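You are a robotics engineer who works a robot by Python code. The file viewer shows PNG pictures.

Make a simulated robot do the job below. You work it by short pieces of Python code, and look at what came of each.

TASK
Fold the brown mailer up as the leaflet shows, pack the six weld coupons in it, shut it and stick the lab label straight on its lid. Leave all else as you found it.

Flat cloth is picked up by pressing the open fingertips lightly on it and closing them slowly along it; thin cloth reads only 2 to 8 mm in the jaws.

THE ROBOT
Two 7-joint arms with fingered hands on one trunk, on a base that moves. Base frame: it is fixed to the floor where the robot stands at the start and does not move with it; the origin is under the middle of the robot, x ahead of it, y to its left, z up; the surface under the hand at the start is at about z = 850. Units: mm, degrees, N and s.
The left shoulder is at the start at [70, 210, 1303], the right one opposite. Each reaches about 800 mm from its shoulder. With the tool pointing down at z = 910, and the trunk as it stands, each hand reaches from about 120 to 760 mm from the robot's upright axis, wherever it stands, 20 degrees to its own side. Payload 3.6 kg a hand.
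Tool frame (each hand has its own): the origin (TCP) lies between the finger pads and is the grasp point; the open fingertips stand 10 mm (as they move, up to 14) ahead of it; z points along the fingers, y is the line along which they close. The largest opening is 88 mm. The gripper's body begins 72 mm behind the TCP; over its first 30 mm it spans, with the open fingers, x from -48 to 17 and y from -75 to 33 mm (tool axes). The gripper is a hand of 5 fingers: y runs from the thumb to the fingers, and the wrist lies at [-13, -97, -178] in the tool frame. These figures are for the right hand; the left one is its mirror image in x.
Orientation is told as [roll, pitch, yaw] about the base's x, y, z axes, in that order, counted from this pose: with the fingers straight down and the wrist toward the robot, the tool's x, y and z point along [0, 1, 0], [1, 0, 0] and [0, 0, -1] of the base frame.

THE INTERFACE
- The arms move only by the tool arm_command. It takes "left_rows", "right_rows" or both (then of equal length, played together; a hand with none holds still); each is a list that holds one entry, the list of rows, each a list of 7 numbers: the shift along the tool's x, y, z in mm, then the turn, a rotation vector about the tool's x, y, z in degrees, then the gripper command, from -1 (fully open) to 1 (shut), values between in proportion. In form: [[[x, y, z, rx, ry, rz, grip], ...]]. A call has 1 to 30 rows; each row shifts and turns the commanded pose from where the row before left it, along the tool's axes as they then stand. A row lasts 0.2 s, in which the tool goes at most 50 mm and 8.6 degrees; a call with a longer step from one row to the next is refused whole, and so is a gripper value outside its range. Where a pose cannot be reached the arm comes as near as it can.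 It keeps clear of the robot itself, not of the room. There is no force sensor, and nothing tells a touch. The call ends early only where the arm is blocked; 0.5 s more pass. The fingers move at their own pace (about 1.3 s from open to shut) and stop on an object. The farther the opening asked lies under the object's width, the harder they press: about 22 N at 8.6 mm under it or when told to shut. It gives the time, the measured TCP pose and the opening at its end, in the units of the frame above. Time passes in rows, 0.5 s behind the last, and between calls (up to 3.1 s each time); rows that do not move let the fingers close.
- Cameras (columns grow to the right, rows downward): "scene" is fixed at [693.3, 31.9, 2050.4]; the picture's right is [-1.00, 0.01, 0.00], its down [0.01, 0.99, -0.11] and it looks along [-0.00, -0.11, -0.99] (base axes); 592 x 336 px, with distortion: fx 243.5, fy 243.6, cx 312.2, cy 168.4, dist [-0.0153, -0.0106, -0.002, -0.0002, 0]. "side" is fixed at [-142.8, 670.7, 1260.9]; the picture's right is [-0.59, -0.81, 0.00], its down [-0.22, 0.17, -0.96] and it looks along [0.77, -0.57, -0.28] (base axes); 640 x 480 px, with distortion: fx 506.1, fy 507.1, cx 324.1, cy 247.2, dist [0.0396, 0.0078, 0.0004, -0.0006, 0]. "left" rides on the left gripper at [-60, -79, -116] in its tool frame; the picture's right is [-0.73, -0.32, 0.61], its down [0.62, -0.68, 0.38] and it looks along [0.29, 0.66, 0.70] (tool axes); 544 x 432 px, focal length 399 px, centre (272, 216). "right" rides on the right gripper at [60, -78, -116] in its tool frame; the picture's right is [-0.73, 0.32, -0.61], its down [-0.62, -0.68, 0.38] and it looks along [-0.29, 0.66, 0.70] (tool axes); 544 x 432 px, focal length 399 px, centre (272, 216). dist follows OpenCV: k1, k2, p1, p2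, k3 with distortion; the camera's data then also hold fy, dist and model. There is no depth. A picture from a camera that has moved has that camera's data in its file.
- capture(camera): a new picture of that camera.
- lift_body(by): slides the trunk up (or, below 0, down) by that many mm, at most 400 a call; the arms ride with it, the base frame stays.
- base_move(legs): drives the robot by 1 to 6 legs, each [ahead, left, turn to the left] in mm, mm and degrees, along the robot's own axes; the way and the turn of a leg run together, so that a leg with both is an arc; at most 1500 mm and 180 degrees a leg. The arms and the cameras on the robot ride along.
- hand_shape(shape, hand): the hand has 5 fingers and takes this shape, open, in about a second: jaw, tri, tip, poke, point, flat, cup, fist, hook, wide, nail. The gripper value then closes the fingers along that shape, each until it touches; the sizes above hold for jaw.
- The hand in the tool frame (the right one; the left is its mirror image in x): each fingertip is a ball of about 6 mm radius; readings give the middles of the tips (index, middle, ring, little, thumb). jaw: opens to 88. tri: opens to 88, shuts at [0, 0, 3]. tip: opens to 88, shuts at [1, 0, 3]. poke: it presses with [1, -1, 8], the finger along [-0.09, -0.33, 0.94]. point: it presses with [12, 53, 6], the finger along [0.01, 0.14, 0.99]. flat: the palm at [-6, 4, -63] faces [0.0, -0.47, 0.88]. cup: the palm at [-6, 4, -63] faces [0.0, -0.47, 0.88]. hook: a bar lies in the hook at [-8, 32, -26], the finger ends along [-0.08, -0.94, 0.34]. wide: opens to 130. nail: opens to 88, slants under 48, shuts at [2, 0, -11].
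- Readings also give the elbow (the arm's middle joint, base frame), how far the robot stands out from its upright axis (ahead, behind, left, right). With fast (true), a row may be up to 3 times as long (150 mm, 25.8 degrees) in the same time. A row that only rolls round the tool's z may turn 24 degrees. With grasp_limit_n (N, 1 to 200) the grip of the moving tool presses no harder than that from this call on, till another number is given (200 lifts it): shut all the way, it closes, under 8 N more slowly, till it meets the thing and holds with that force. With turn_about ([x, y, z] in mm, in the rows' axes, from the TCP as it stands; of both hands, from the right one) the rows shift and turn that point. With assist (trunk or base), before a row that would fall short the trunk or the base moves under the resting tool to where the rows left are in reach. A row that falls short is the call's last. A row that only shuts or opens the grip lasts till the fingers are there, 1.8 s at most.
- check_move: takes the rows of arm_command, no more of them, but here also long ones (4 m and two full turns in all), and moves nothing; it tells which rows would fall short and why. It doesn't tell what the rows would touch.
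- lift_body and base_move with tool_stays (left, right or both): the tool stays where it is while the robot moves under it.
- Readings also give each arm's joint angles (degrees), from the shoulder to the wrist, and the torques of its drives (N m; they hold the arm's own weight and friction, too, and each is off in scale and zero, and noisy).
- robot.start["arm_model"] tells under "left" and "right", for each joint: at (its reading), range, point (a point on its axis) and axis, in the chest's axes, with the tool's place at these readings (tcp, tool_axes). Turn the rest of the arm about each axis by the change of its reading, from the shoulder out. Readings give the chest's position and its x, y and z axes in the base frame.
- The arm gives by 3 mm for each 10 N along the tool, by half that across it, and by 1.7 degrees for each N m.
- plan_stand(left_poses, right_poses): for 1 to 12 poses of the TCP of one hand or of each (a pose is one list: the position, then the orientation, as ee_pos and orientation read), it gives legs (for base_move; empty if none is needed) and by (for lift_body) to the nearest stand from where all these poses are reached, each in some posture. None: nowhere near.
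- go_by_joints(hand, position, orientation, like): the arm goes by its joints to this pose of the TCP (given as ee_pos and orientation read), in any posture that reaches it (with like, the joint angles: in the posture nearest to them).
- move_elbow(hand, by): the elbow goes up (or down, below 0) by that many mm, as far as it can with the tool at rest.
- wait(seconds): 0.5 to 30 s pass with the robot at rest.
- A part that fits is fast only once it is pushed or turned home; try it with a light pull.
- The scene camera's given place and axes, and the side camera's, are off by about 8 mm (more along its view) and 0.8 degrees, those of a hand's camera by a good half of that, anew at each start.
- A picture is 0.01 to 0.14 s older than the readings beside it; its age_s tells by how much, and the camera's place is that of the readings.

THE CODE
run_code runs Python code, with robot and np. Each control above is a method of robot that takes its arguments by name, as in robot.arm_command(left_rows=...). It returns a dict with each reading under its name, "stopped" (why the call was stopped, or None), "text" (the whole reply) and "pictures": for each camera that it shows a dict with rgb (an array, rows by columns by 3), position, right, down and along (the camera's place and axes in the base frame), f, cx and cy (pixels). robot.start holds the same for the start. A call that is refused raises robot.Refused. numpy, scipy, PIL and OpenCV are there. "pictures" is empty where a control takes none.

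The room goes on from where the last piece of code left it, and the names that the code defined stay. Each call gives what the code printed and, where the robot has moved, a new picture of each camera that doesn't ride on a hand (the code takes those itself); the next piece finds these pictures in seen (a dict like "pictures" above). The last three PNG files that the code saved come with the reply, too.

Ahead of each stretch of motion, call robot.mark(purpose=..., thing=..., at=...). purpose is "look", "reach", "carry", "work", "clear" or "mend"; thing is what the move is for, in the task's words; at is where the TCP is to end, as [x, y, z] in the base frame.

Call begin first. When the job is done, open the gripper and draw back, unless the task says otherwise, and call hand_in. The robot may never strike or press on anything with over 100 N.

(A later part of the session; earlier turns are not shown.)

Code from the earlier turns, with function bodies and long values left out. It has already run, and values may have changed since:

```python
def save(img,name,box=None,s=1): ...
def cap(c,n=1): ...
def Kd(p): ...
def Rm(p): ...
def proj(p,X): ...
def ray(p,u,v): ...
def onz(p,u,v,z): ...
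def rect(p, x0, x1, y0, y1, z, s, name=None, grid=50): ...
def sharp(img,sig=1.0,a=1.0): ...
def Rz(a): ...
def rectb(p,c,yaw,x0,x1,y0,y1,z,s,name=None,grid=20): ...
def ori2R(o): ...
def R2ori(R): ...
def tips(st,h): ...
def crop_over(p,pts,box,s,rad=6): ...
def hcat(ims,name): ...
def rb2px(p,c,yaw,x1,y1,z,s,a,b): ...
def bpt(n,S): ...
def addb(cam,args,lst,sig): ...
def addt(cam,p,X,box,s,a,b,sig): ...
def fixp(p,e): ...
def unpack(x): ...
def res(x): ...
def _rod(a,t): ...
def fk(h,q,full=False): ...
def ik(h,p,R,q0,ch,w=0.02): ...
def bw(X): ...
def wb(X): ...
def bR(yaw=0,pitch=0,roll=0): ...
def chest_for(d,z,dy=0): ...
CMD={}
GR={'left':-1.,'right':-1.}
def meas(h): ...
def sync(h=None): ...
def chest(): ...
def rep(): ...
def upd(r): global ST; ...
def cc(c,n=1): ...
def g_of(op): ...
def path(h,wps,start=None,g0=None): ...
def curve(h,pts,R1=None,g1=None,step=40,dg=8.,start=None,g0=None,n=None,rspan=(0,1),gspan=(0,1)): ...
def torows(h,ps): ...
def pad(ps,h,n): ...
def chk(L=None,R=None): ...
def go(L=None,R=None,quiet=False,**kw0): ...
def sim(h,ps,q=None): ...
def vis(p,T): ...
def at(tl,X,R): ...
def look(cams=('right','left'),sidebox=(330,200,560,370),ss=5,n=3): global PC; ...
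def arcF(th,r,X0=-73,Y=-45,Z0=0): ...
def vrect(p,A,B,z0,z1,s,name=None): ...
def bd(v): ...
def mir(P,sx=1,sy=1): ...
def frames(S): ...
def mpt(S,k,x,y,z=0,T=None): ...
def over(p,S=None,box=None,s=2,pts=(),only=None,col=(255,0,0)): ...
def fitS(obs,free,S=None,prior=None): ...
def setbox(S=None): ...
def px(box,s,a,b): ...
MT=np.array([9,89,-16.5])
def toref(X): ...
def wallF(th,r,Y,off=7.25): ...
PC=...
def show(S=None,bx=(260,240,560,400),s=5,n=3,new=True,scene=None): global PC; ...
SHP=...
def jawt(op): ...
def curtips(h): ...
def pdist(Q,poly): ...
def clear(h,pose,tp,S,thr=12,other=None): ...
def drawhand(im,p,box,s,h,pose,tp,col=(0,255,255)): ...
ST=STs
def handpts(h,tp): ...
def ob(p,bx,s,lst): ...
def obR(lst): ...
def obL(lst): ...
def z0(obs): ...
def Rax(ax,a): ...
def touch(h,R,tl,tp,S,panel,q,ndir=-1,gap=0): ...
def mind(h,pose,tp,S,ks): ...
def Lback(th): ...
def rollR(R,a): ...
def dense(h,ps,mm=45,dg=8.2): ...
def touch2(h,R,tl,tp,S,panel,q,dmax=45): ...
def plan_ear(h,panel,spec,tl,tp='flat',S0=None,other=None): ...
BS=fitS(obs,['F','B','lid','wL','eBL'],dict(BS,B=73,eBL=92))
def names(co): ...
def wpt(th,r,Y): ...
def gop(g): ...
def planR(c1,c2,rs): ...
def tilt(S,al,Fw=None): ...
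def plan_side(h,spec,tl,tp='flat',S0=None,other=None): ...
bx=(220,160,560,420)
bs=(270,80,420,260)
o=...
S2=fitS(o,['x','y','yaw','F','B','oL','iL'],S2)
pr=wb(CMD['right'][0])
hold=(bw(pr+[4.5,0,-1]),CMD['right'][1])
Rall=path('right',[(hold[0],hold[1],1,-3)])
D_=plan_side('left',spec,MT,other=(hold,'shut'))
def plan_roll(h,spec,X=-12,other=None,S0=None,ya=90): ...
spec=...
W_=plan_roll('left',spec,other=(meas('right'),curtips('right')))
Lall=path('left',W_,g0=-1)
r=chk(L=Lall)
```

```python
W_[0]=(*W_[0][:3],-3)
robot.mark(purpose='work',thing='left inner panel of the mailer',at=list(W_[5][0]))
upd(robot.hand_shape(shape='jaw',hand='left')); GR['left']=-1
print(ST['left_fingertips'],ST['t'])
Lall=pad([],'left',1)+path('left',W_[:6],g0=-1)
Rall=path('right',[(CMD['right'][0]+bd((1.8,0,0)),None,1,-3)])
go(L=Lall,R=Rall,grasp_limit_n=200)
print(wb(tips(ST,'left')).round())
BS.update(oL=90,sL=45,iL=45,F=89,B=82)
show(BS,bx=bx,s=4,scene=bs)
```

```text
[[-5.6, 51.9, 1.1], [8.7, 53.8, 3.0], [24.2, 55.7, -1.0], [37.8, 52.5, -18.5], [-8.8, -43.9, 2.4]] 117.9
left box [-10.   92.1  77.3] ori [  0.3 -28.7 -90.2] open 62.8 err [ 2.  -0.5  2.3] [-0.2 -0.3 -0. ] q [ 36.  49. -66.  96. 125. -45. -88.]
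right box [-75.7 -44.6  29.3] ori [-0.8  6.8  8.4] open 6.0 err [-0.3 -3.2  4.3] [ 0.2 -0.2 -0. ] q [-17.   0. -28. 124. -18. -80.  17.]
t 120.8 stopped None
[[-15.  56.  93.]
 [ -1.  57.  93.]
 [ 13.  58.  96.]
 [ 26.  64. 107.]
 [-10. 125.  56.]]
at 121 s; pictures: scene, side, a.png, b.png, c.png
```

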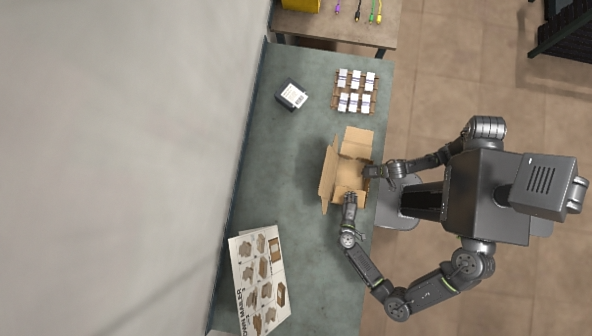

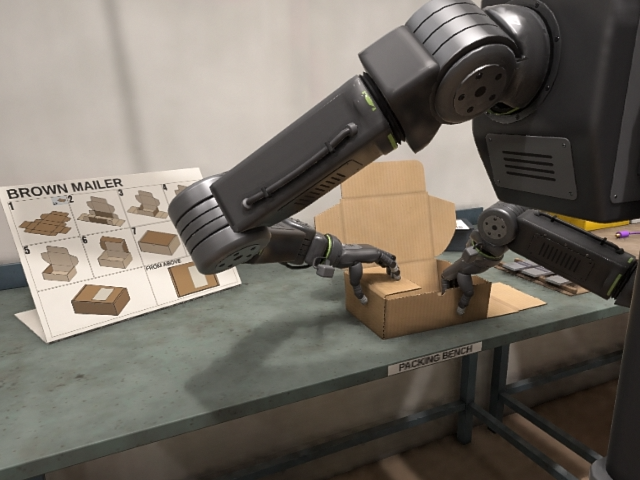

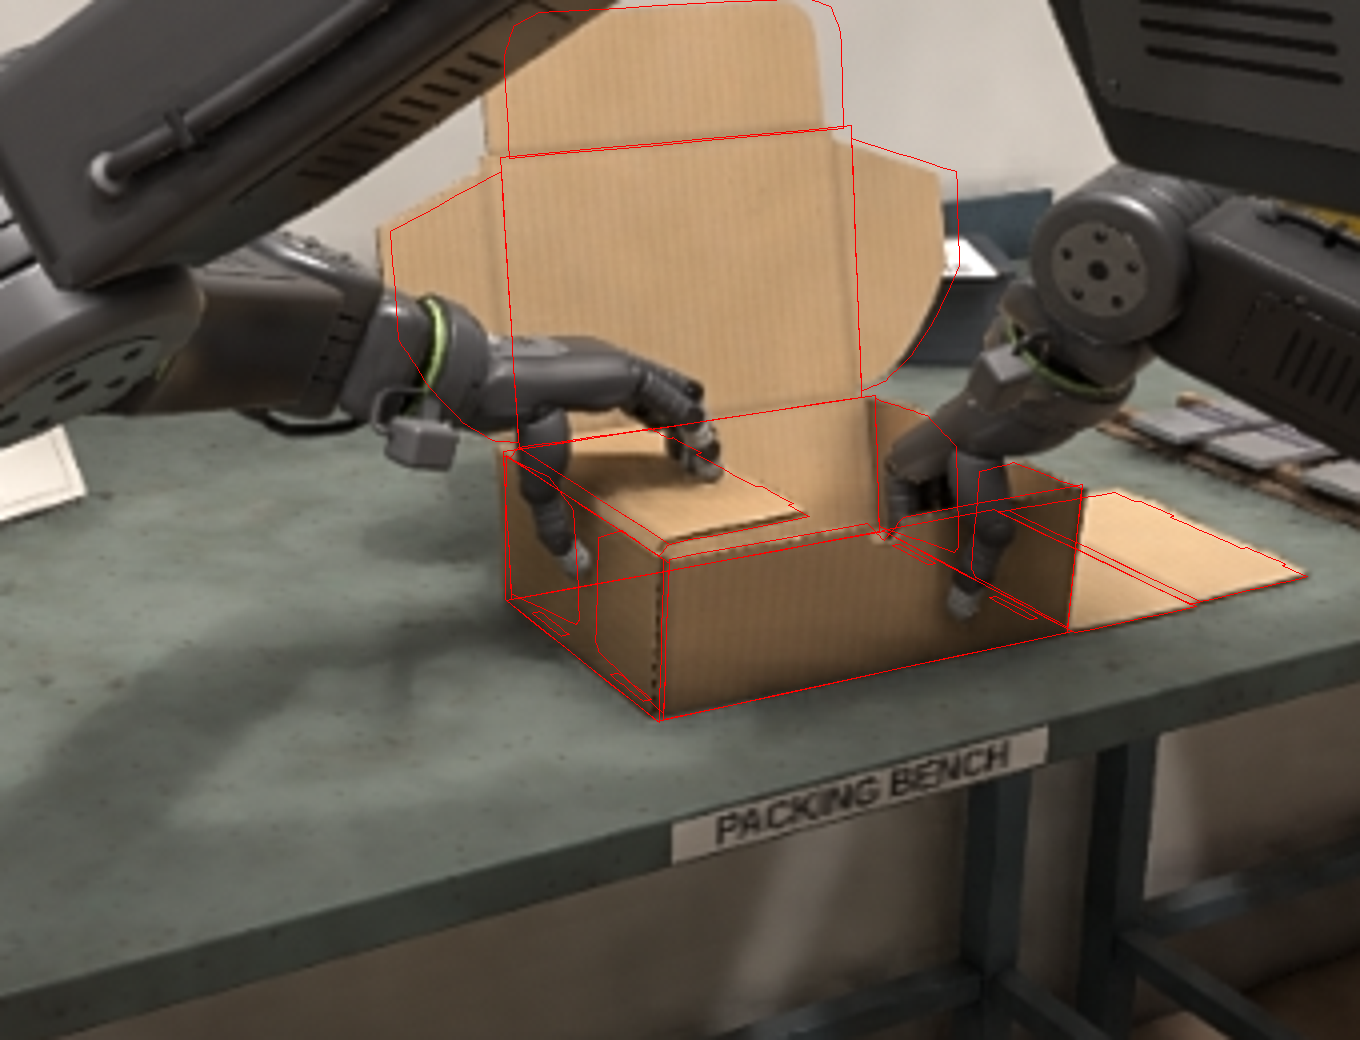

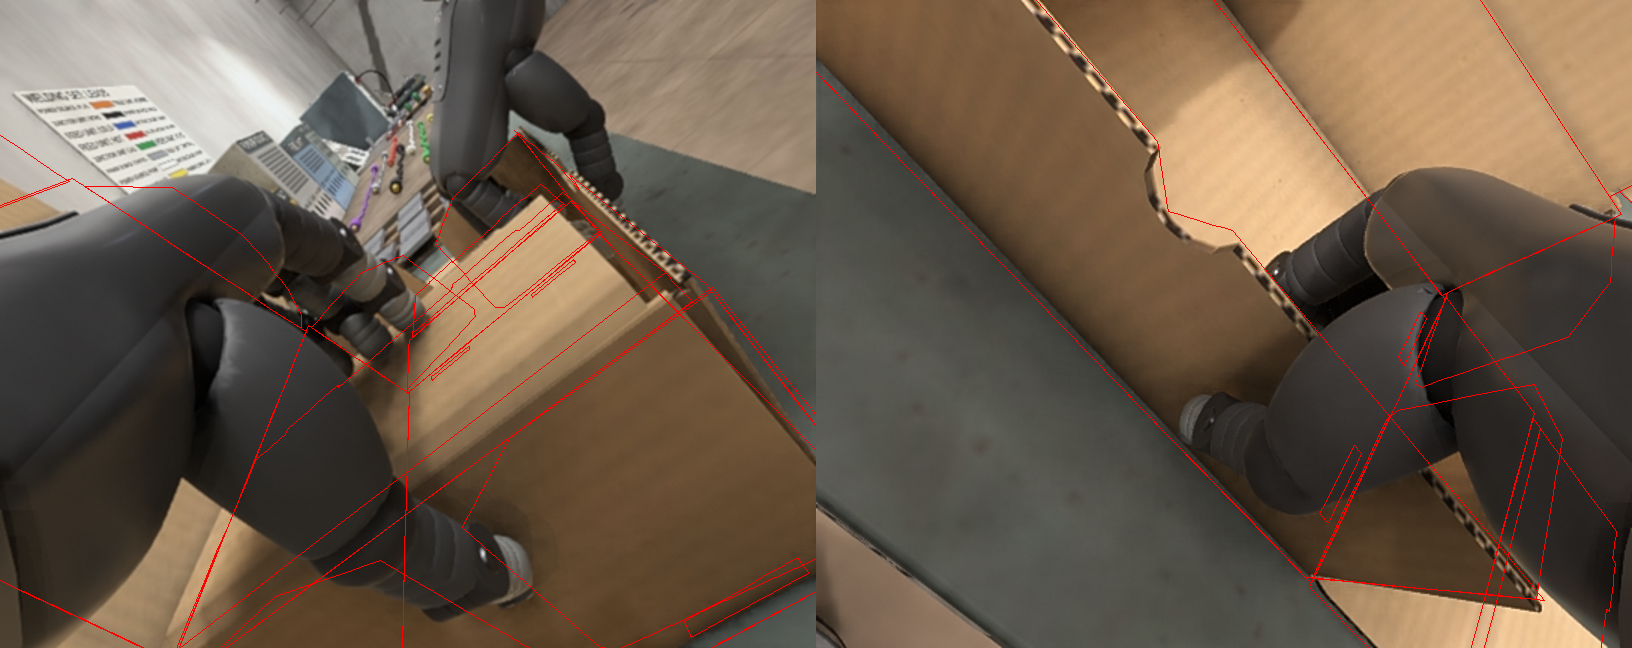

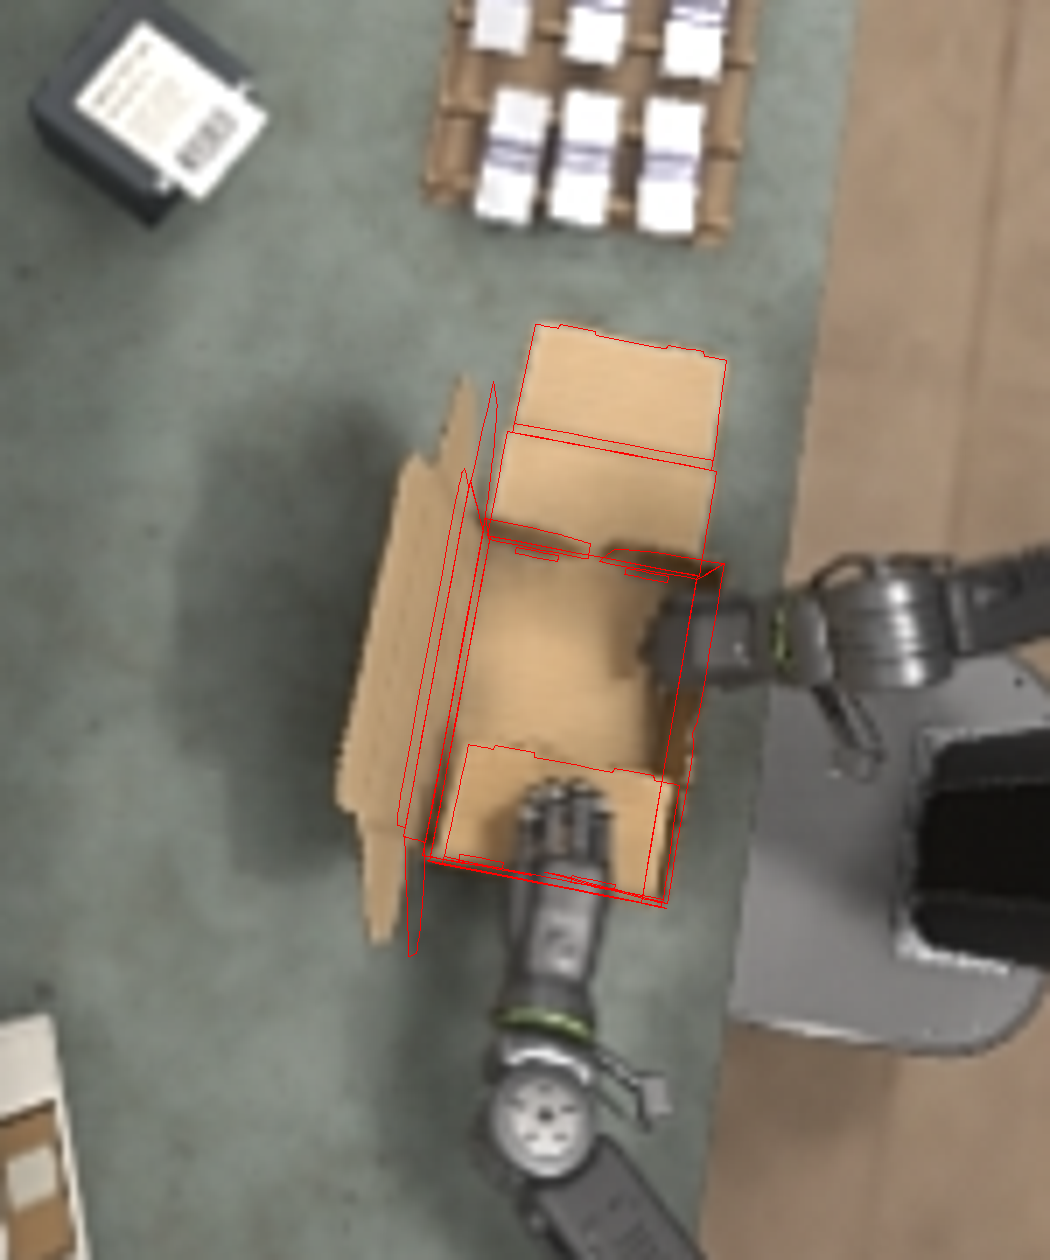

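```python
BS['y']-=1.2; setbox()
W_=plan_roll('left',spec[6:],X=-13)
robot.mark(purpose='work',thing='left inner panel of the mailer',at=list(W_[1][0]))
go(L=path('left',W_[:2]))
print(wb(tips(ST,'left')).round())
BS.update(sL=67,iL=67,B=82)
show(BS,bx=bx,s=4,scene=bs)
```

```text
90 112 Pf [60. 70.] Pt [125.  47.] pitch -20 op 57 [ 40.  48. -71.  98. 111. -43. -75.] 0.0 oL:thumb2 0 | iL:middle2 -1,index2 -1,ring2 1
90 135 Pf [71. 52.] Pt [125.  38.] pitch -14 op 43 [ 42.  47. -73.  98. 104. -44. -69.] 0.0 oL:thumb2 0 | iL:index2 -1,middle2 -1,ring2 1
90 158 Pf [86. 38.] Pt [125.  31.] pitch -10 op 27 [ 43.  47. -75.  98.  99. -44. -64.] 0.0 oL:thumb2 0 | iL:index2 -1,middle2 -1,ring2 0
90 178 Pf [102.  31.] Pt [125.  30.] pitch -2 op 10 [ 47.  46. -79. 100.  88. -47. -52.] 0.0 eFL:middle2 0,index2 1 | eBL:ring2 4,little2 6 | oL:thumb2 0 | iL:index2 -1,middle2 -0,ring2 -0
left box [-11.6  98.1  62.9] ori [  1.2 -16.8 -90.1] open 55.7 err [ 1.4 -0.6 16.1] [-2.6 -1.2  0.2] q [ 43.  49. -74. 100. 108. -41. -71.]
right box [-78.3 -44.5  30.7] ori [-0.8  6.6  8.3] open 6.5 err [-2.8 -4.4  5.7] [ 0.3 -0.4 -0.1] q [-17.   0. -28. 124. -18. -80.  17.]
t 122.2 stopped None
[[-16.  61.  72.]
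 [ -3.  59.  73.]
 [ 12.  65.  74.]
 [ 24.  69.  83.]
 [-11. 126.  52.]]
at 122 s; pictures: scene, side, a.png, b.png, c.png
```

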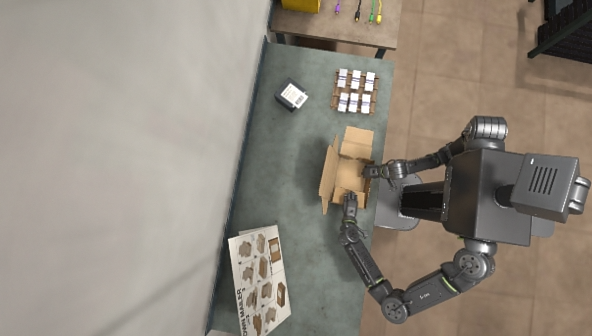

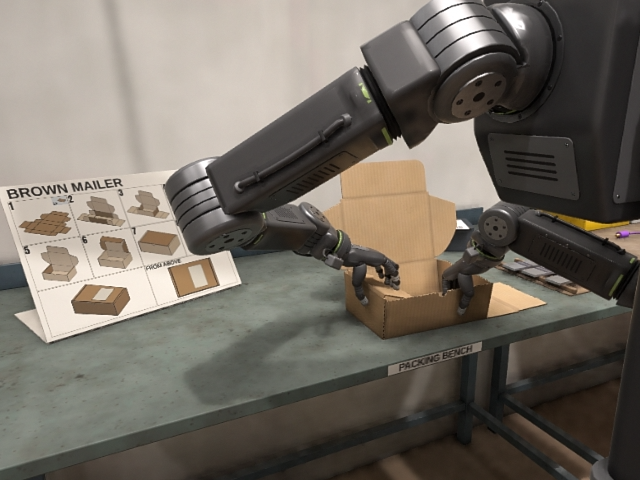

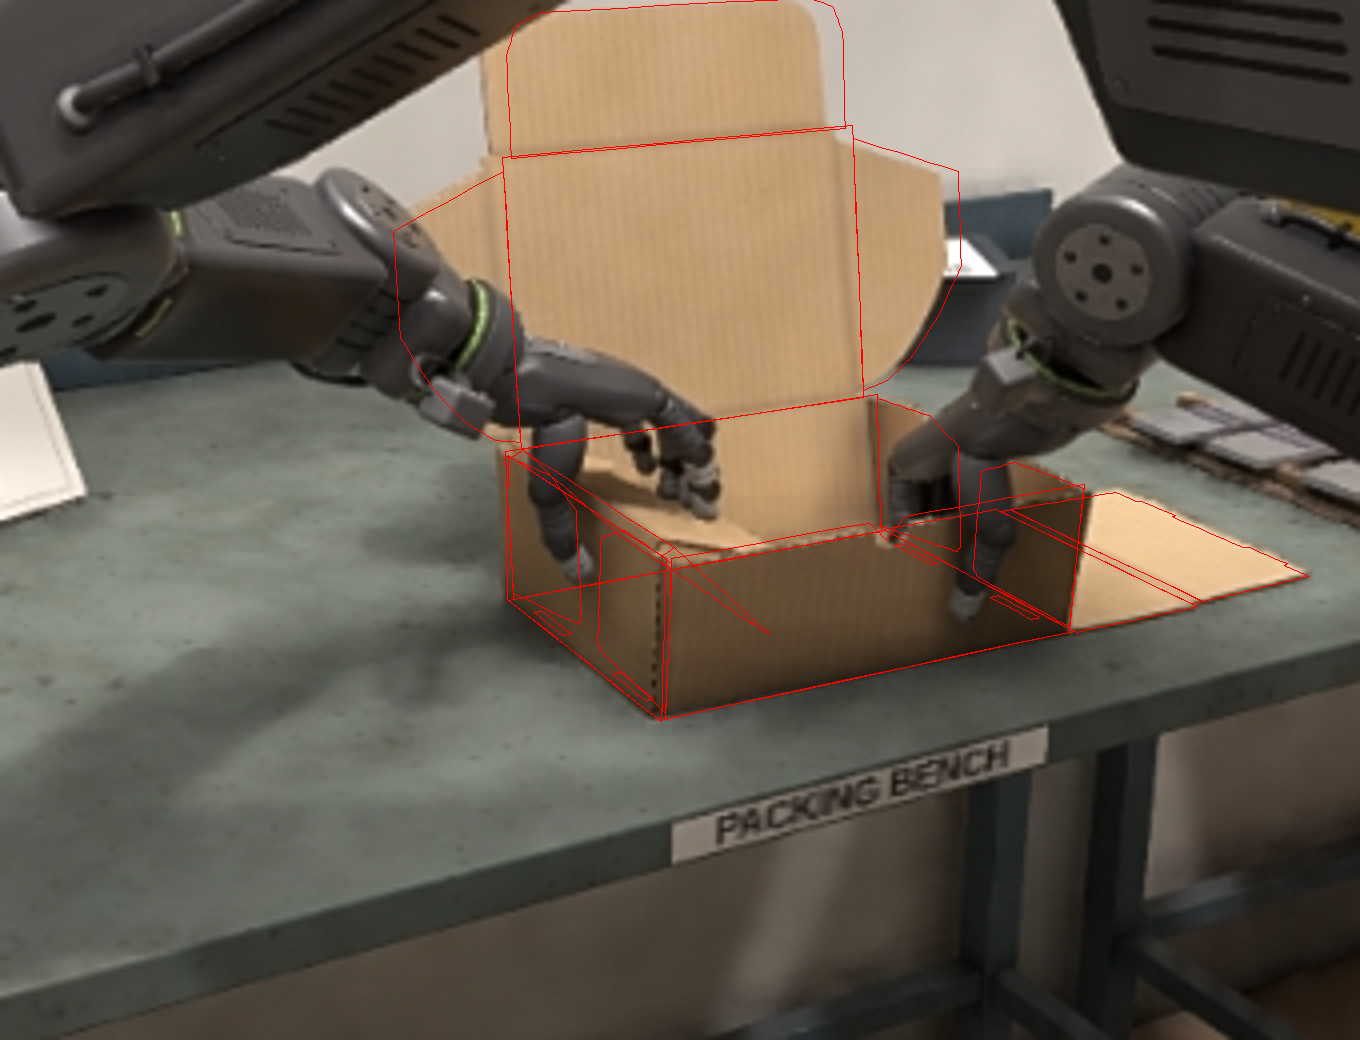

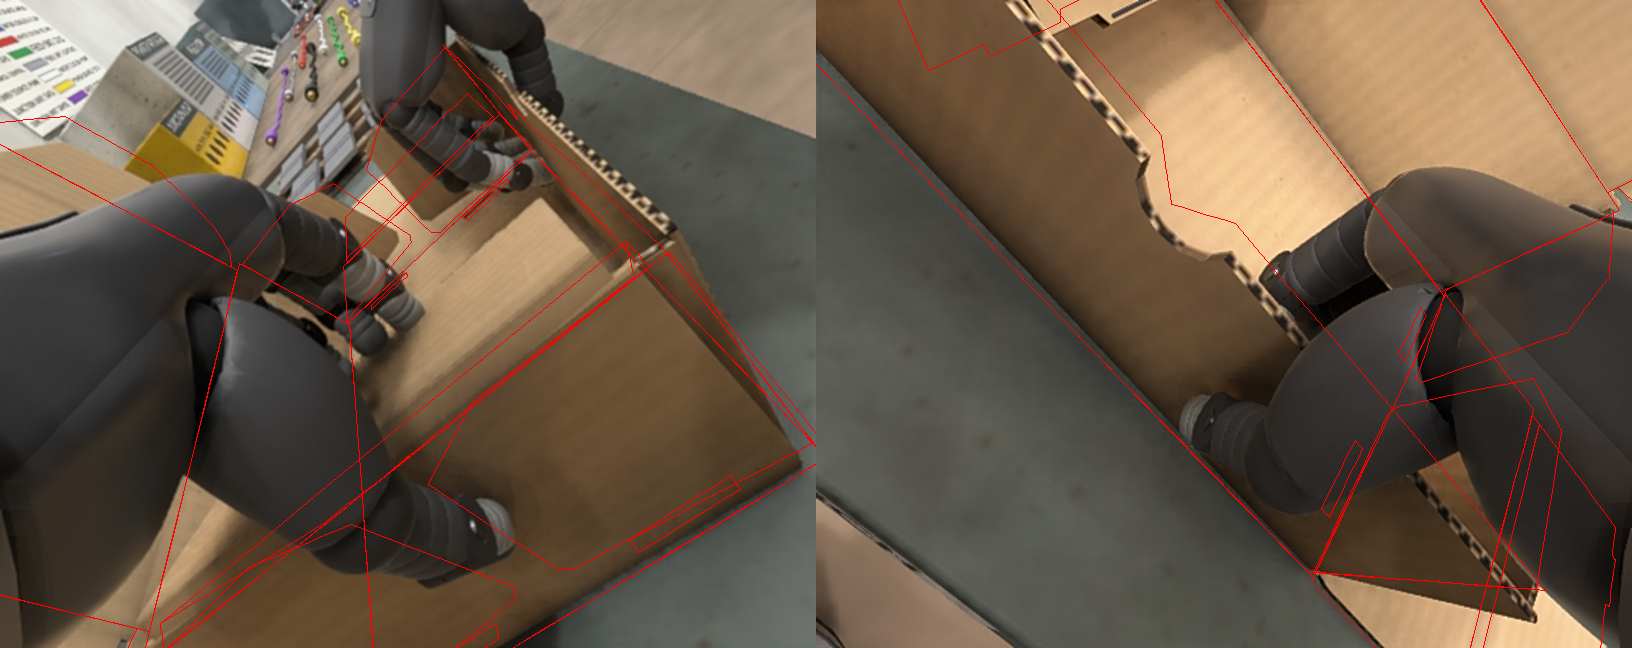

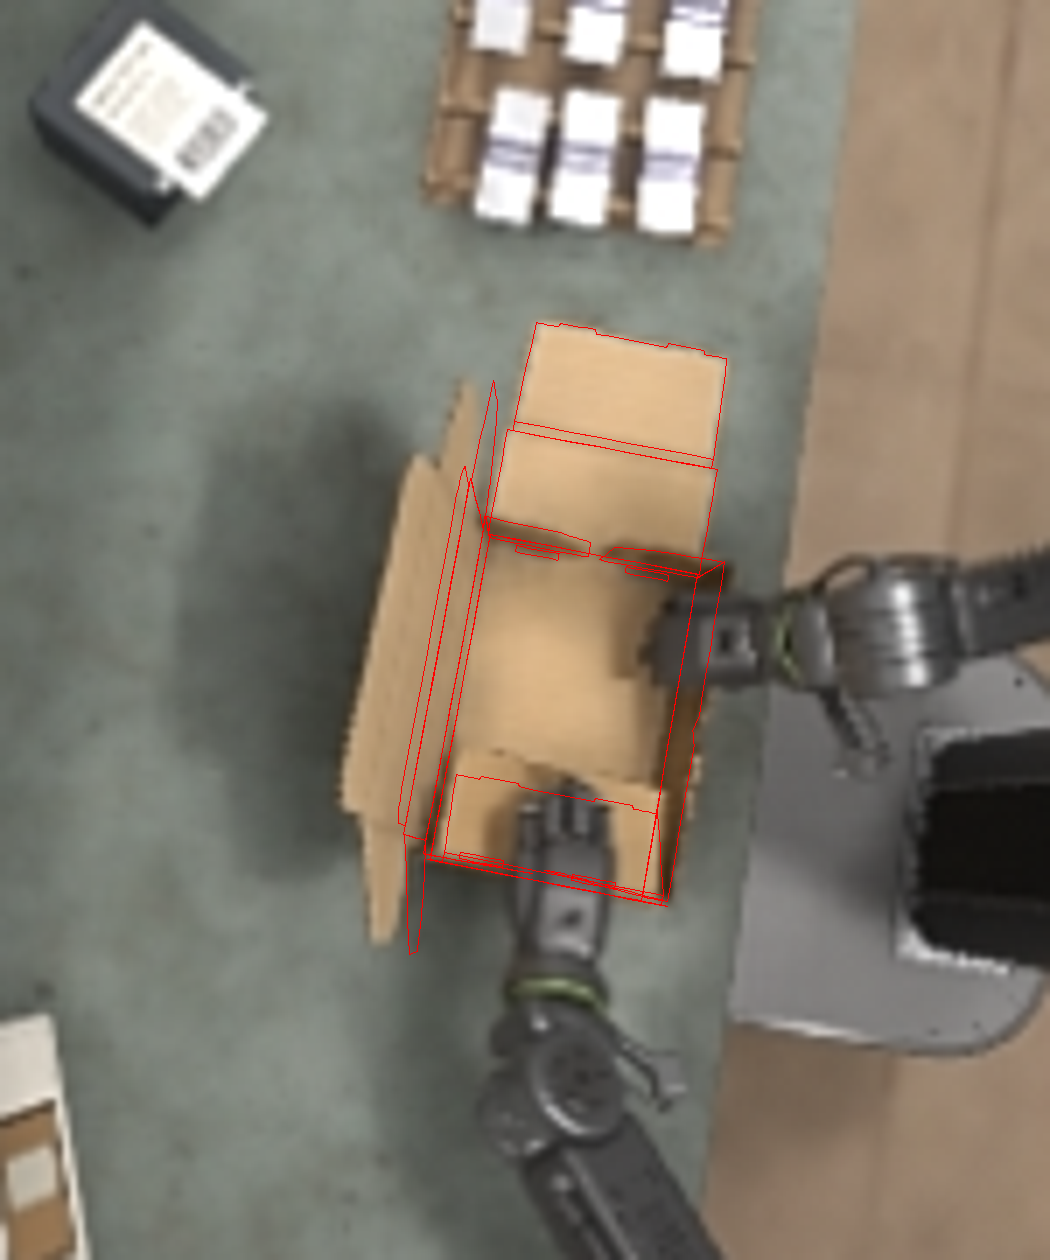

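```python
BS.update(sL=48,iL=57,B=76.5,F=86)
Wl=plan_roll('left',[(90,108,53,('t',125.3,50),2)],X=-13)
robot.mark(purpose='mend',thing='left inner panel of the mailer',at=list(Wl[0][0]))
go(L=path('left',Wl))
print(wb(tips(ST,'left')).round())
robot.mark(purpose='mend',thing='front and back walls of the mailer',at=list(bw((-20,-99,85))))
upd(robot.hand_shape(shape='wide',hand='right')); GR['right']=-1
rep(); print(ST['right_fingertips']); print(wb(tips(ST,'right')).round())
show(BS,bx=bx,s=4,scene=bs)
```

```text
90 108 Pf [60. 74.] Pt [125.  50.] pitch -20 op 57 [ 40.  48. -70.  97. 112. -44. -75.] 0.0 oL:thumb2 0 | iL:middle2 -1,index2 -1,ring2 1
left box [-11.6  92.8  65.7] ori [  0.1 -20.1 -89.7] open 58.4 err [ 1.4 -0.4  1.9] [-0.1 -0.1  0.4] q [ 42.  49. -74.  99. 114. -41. -75.]
right box [-77.  -42.7  29.2] ori [-0.7  7.   8.5] open 7.3 err [-1.6 -2.6  4.2] [0.3 0.  0. ] q [-17.   0. -28. 124. -18. -80.  17.]
t 123.3 stopped None
[[-16.  58.  75.]
 [ -2.  58.  76.]
 [ 12.  60.  78.]
 [ 24.  63.  89.]
 [-12. 125.  50.]]
left box [-11.3  92.5  65.3] ori [  0.2 -20.4 -89.8] open 58.3 err [ 1.7 -0.6  1.5] [-0.4 -0.2  0.3] q [ 42.  50. -74.  99. 114. -41. -76.]
right box [-75.5 -43.2  27.6] ori [-0.7  7.   8.5] open 126.9 err [-0.  -3.1  2.6] [0.3 0.  0. ] q [-17.   0. -28. 124. -18. -80.  17.]
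t 124.2 stopped None
[[5.0, 66.1, -9.1], [-10.1, 69.0, -8.2], [-24.3, 68.1, -10.6], [-39.2, 59.4, -25.1], [1.2, -65.9, -8.4]]
[[ -10.  -28.   29.]
 [  -5.  -43.   27.]
 [  -4.  -57.   30.]
 [  -8.  -72.   46.]
 [-139.  -51.   44.]]
at 124 s; pictures: scene, side, a.png, b.png, c.png
```

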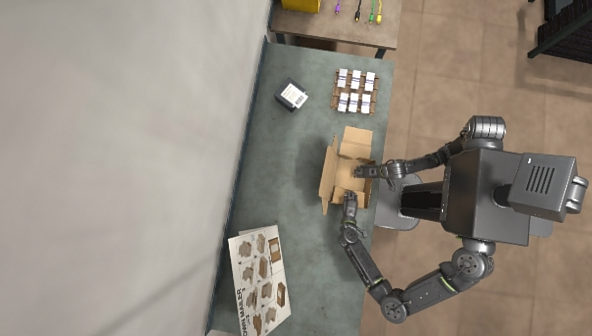

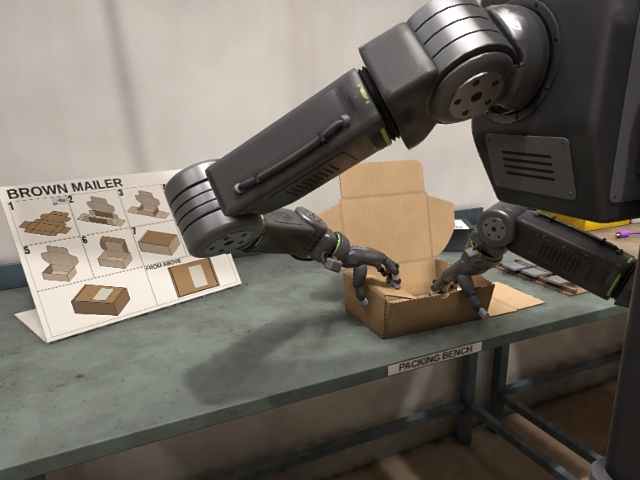

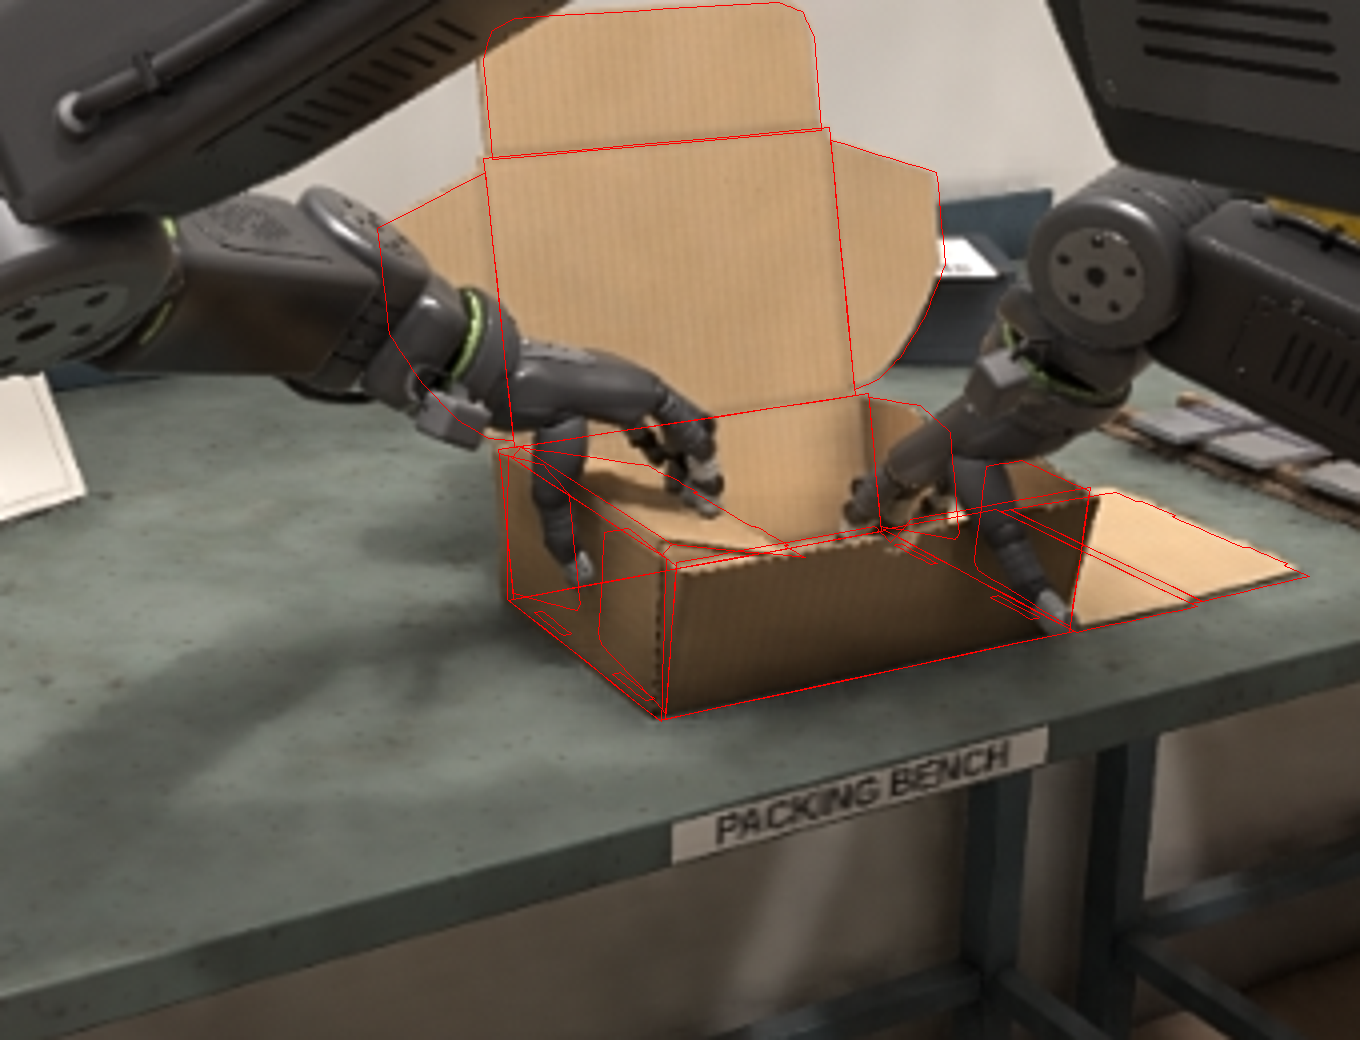

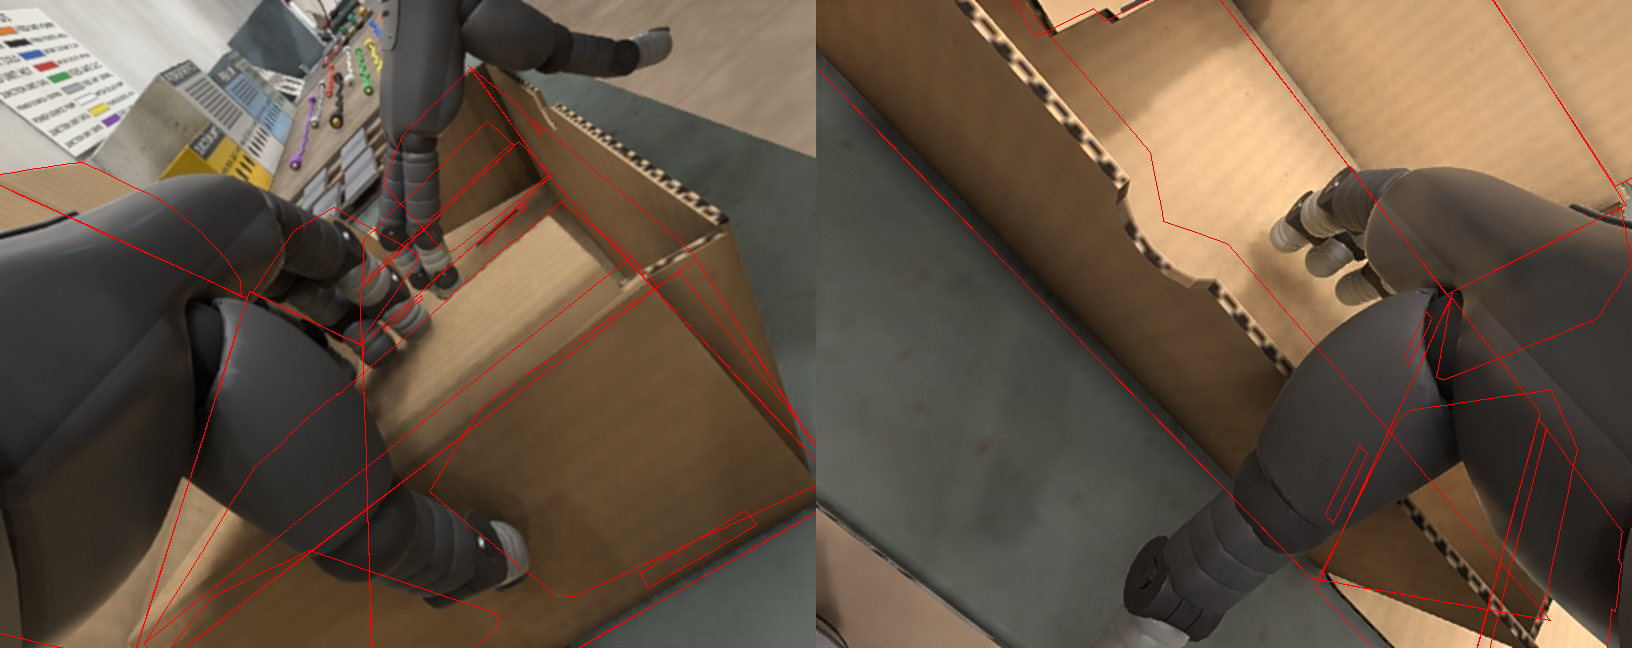

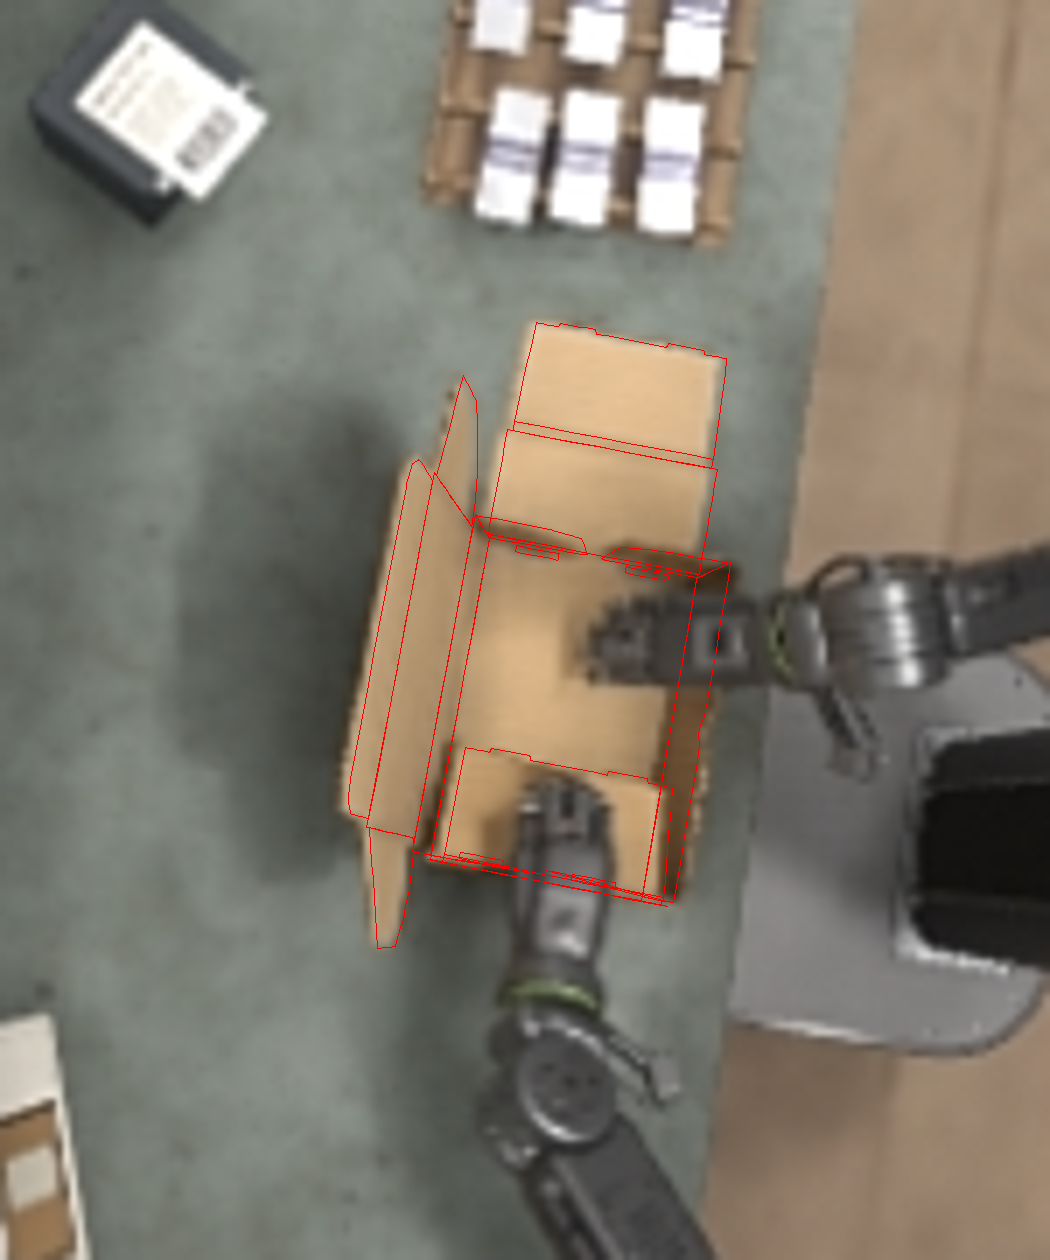

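```python
r=robot.capture(camera='right'); print({k:v for k,v in r.items() if k in('right_fingertips','right_opening','t')}); 
if 'right_fingertips' in r: upd(r)
o=z0(ob(PC['side'],bx,4,[('base',(-75.5,115),665,717),('F',(-153,115),684,573),('F',(-153,-115),1099,496),('iR',(-70.6,-278.5),1298,571),('B',(153,115),497,450),('wL',(271.5,175.3),377,229),('wR',(271.5,-175.3),931,173)])+obR([('F',(-153,10),1122,185),('F',(-153,-10),1212,287),('base',(-75.5,-115),1330,575)])
 +ob(PC['scene'],bs,7,[('iR',(-70.6,-278.5),720,357),('iR',(70.6,-278.5),530,323)]))
S2=fitS(o,['x','y','yaw','F','B'],BS); BS.update(S2); setbox(); rep()
show(BS,bx=(380,230,560,340),s=8,new=False)
```

```text
{}
{'x': np.float64(-21.8), 'y': np.float64(-36.1), 'yaw': np.float64(-1.2), 'F': np.float64(78.4), 'B': np.float64(76.2)} res [ 0.9  0.2  2.1 -0.2  1.2 -0.5  1.6  0.3  0.3 -0.1 -0.1 -0.  -0.1 -0.4  2.5  4.2 -2.5 -2.5 -6.9 -1.   0.1 -0.3 -0.1 -0.3]
left box [-12.1  93.8  65.3] ori [  0.2 -20.4 -90.4] open 58.3 err [ 1.7 -0.7  1.5] [-0.4 -0.2  0.3] q [ 42.  50. -74.  99. 114. -41. -76.]
right box [-77.9 -41.2  27.6] ori [-0.7  7.   7.9] open 126.9 err [-0.1 -3.1  2.6] [0.3 0.  0. ] q [-17.   0. -28. 124. -18. -80.  17.]
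t 124.2 stopped None
at 124 s; pictures: a.png, b.png
```

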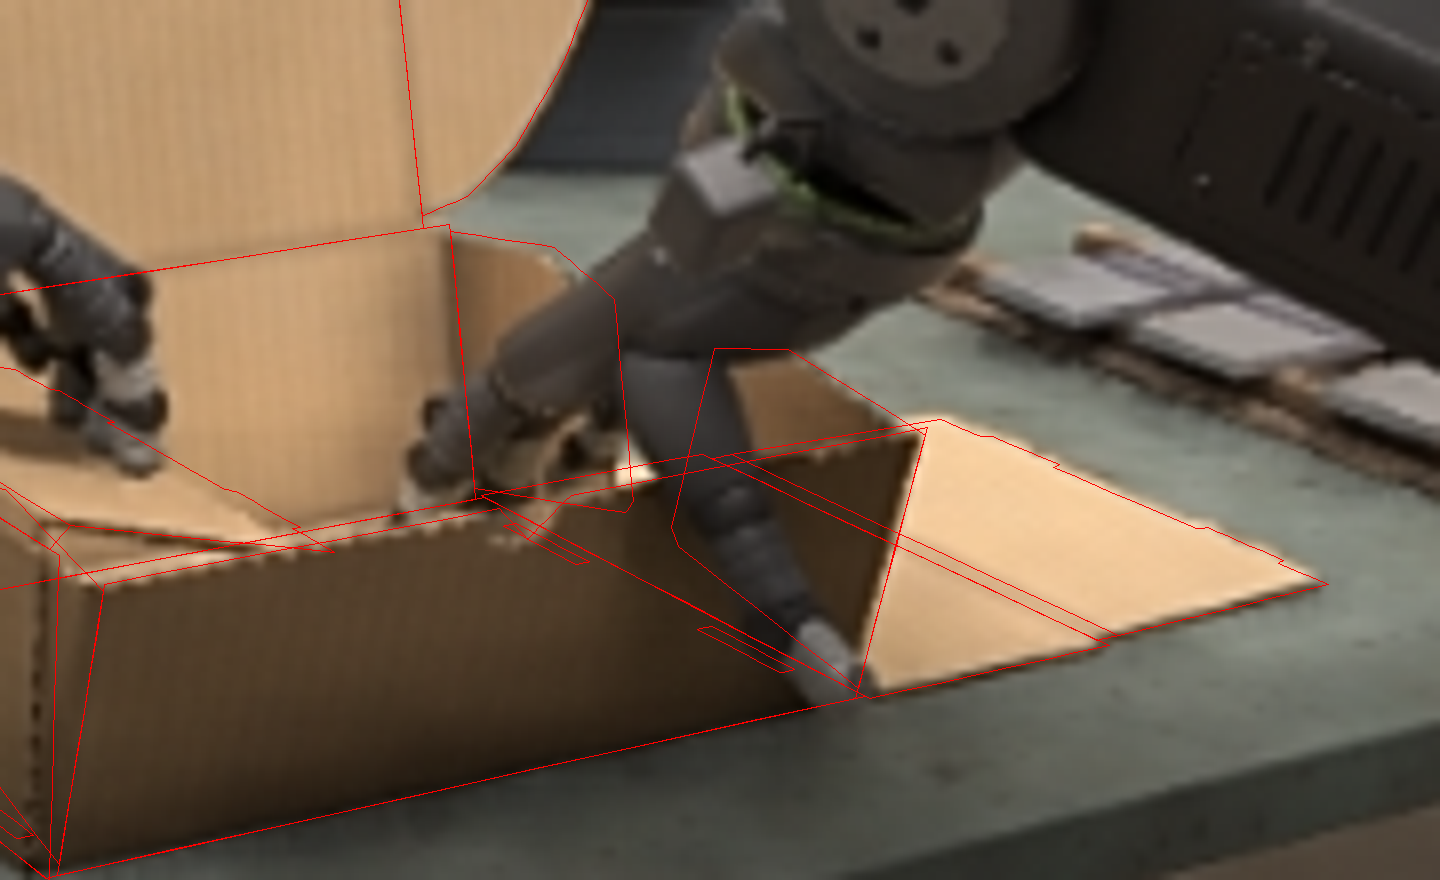

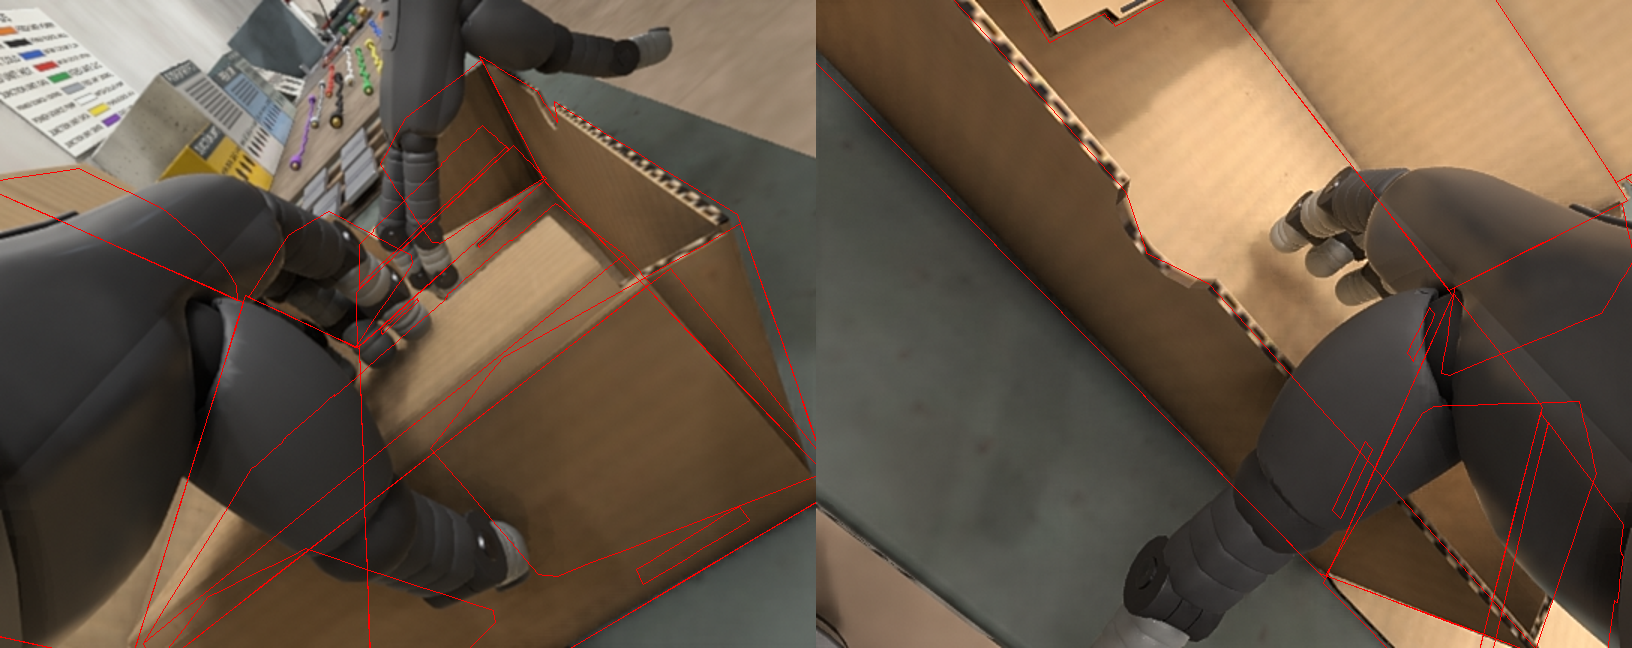

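```python
def widet(op):
    w=np.array([[5,70,-11],[-10,72,-10],[-24.3,71,-12],[-39,62,-27],[1.2,-70,-11]],float); j=np.array(SHP['jaw'],float)
    t=(op-88)/42.; o=j*(1-t)+w*t; o[:,2]+=1.5*4*t*(1-t); return o
def wpose(Fp,Tp,Y,ya=0):
    d=np.subtract(Fp,Tp); D=np.linalg.norm(d); op=min(130,D-12); tp=widet(op); fm=(tp[1]+tp[2])/2
    pi=-np.degrees(np.arctan2(d[1],d[0])); R=bR(ya,pi)
    return at(fm,(Fp[0],Y,Fp[1]),R),R,1-2*op/130.,op,pi
Yg=-111.5
WP=[wpose(f,t,Yg) for f,t in [((56,97),(-86,95)),((55,85.5),(-87,92)),((46,81.5),(-96,88)),((37,77.5),(-104,76)),((36,77),(-100,66)),((36,77),(-90,64))]]
oth=(meas('left'),curtips('left'))
A_=curve('right',[bw((-70,-45,85)),bw((-45,-70,100)),WP[0][0]],R1=WP[0][1],g1=-1,step=30)
S2=dict(BS); S2['B']=76.2
q=np.array(ST['right_joint angles'])
for p,R,g in A_:
    q,e,mg=ik('right',p,R,q,chest(),.1); print(wb(p).round(),q.round(),round(e,1),clear('right',(p,R),widet(130),S2,12,oth))
for (p,R,g,op,pi),B,F in zip(WP,[76,76,83,90,90,90],[78,78,78,78,84,89]):
    S2.update(B=B,F=F); q,e,mg=ik('right',p,R,q,chest(),.1); print(wb(p).round(),round(op),round(pi),q.round(),round(e,1),clear('right',(p,R),widet(op),S2,8,oth))
r=chk(R=A_+dense('right',[w[:3] for w in WP])[-6:])
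```

```text
[-73. -42.  49.] [-18.  -4. -26. 126. -20. -81.  13.] 0.2 
[-65. -50.  70.] [-19. -11. -22. 130. -23. -81.   6.] 0.3 
[-51. -63.  86.] [-19. -15. -18. 131. -23. -81.   2.] 0.4 
[-33. -79.  90.] [-16. -14. -15. 131. -21. -81.   2.] 0.2 
[-15. -94.  85.] [-13. -11. -12. 129. -18. -79.   3.] 0.2 F:thumb2 11 | eBR:ring2 9,middle2 10
[-15. -94.  85.] 130 -1 [-13. -11. -13. 129. -18. -79.   4.] 0.2 
[-17. -94.  78.] 130 3 [-13. -15. -10. 127. -18. -81.  -0.] 0.5 eBR:ring2 -1,middle2 2
[-26. -94.  74.] 130 3 [-14. -13. -11. 128. -18. -81.   2.] 0.2 F:thumb2 4 | eBR:ring2 -1,middle2 2
[-34. -94.  66.] 129 -1 [-18. -10. -13. 129. -18. -75.   5.] 0.1 F:thumb2 5 | eBR:ring2 -1,middle2 2
[-32. -95.  63.] 124 -5 [-20.  -7. -15. 129. -18. -69.   9.] 0.0 F:thumb1 8 | eBR:ring2 -1,middle2 2
[-27. -95.  65.] 115 -6 [-19.  -5. -16. 128. -18. -68.  10.] 0.1 F:thumb1 5,thumb2 6 | eBR:ring2 -1,middle2 2
11 rows: right hand would fall short: row 2, 3 (row 2: the arm would meet the robot's body; short by 17.0 mm and 2.0 degrees; another posture of the arm reaches the last pose; with assist the robot looks for a place from which the rows are in reach)
right fingertips at the last pose, as now bent (base frame): [[531.0, -143.0, 933.0], [531.0, -159.0, 933.0], [528.0, -171.0, 936.0], [514.0, -186.0, 948.0], [401.0, -121.0, 919.0]]
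at 124 s; pictures: scene, side
```

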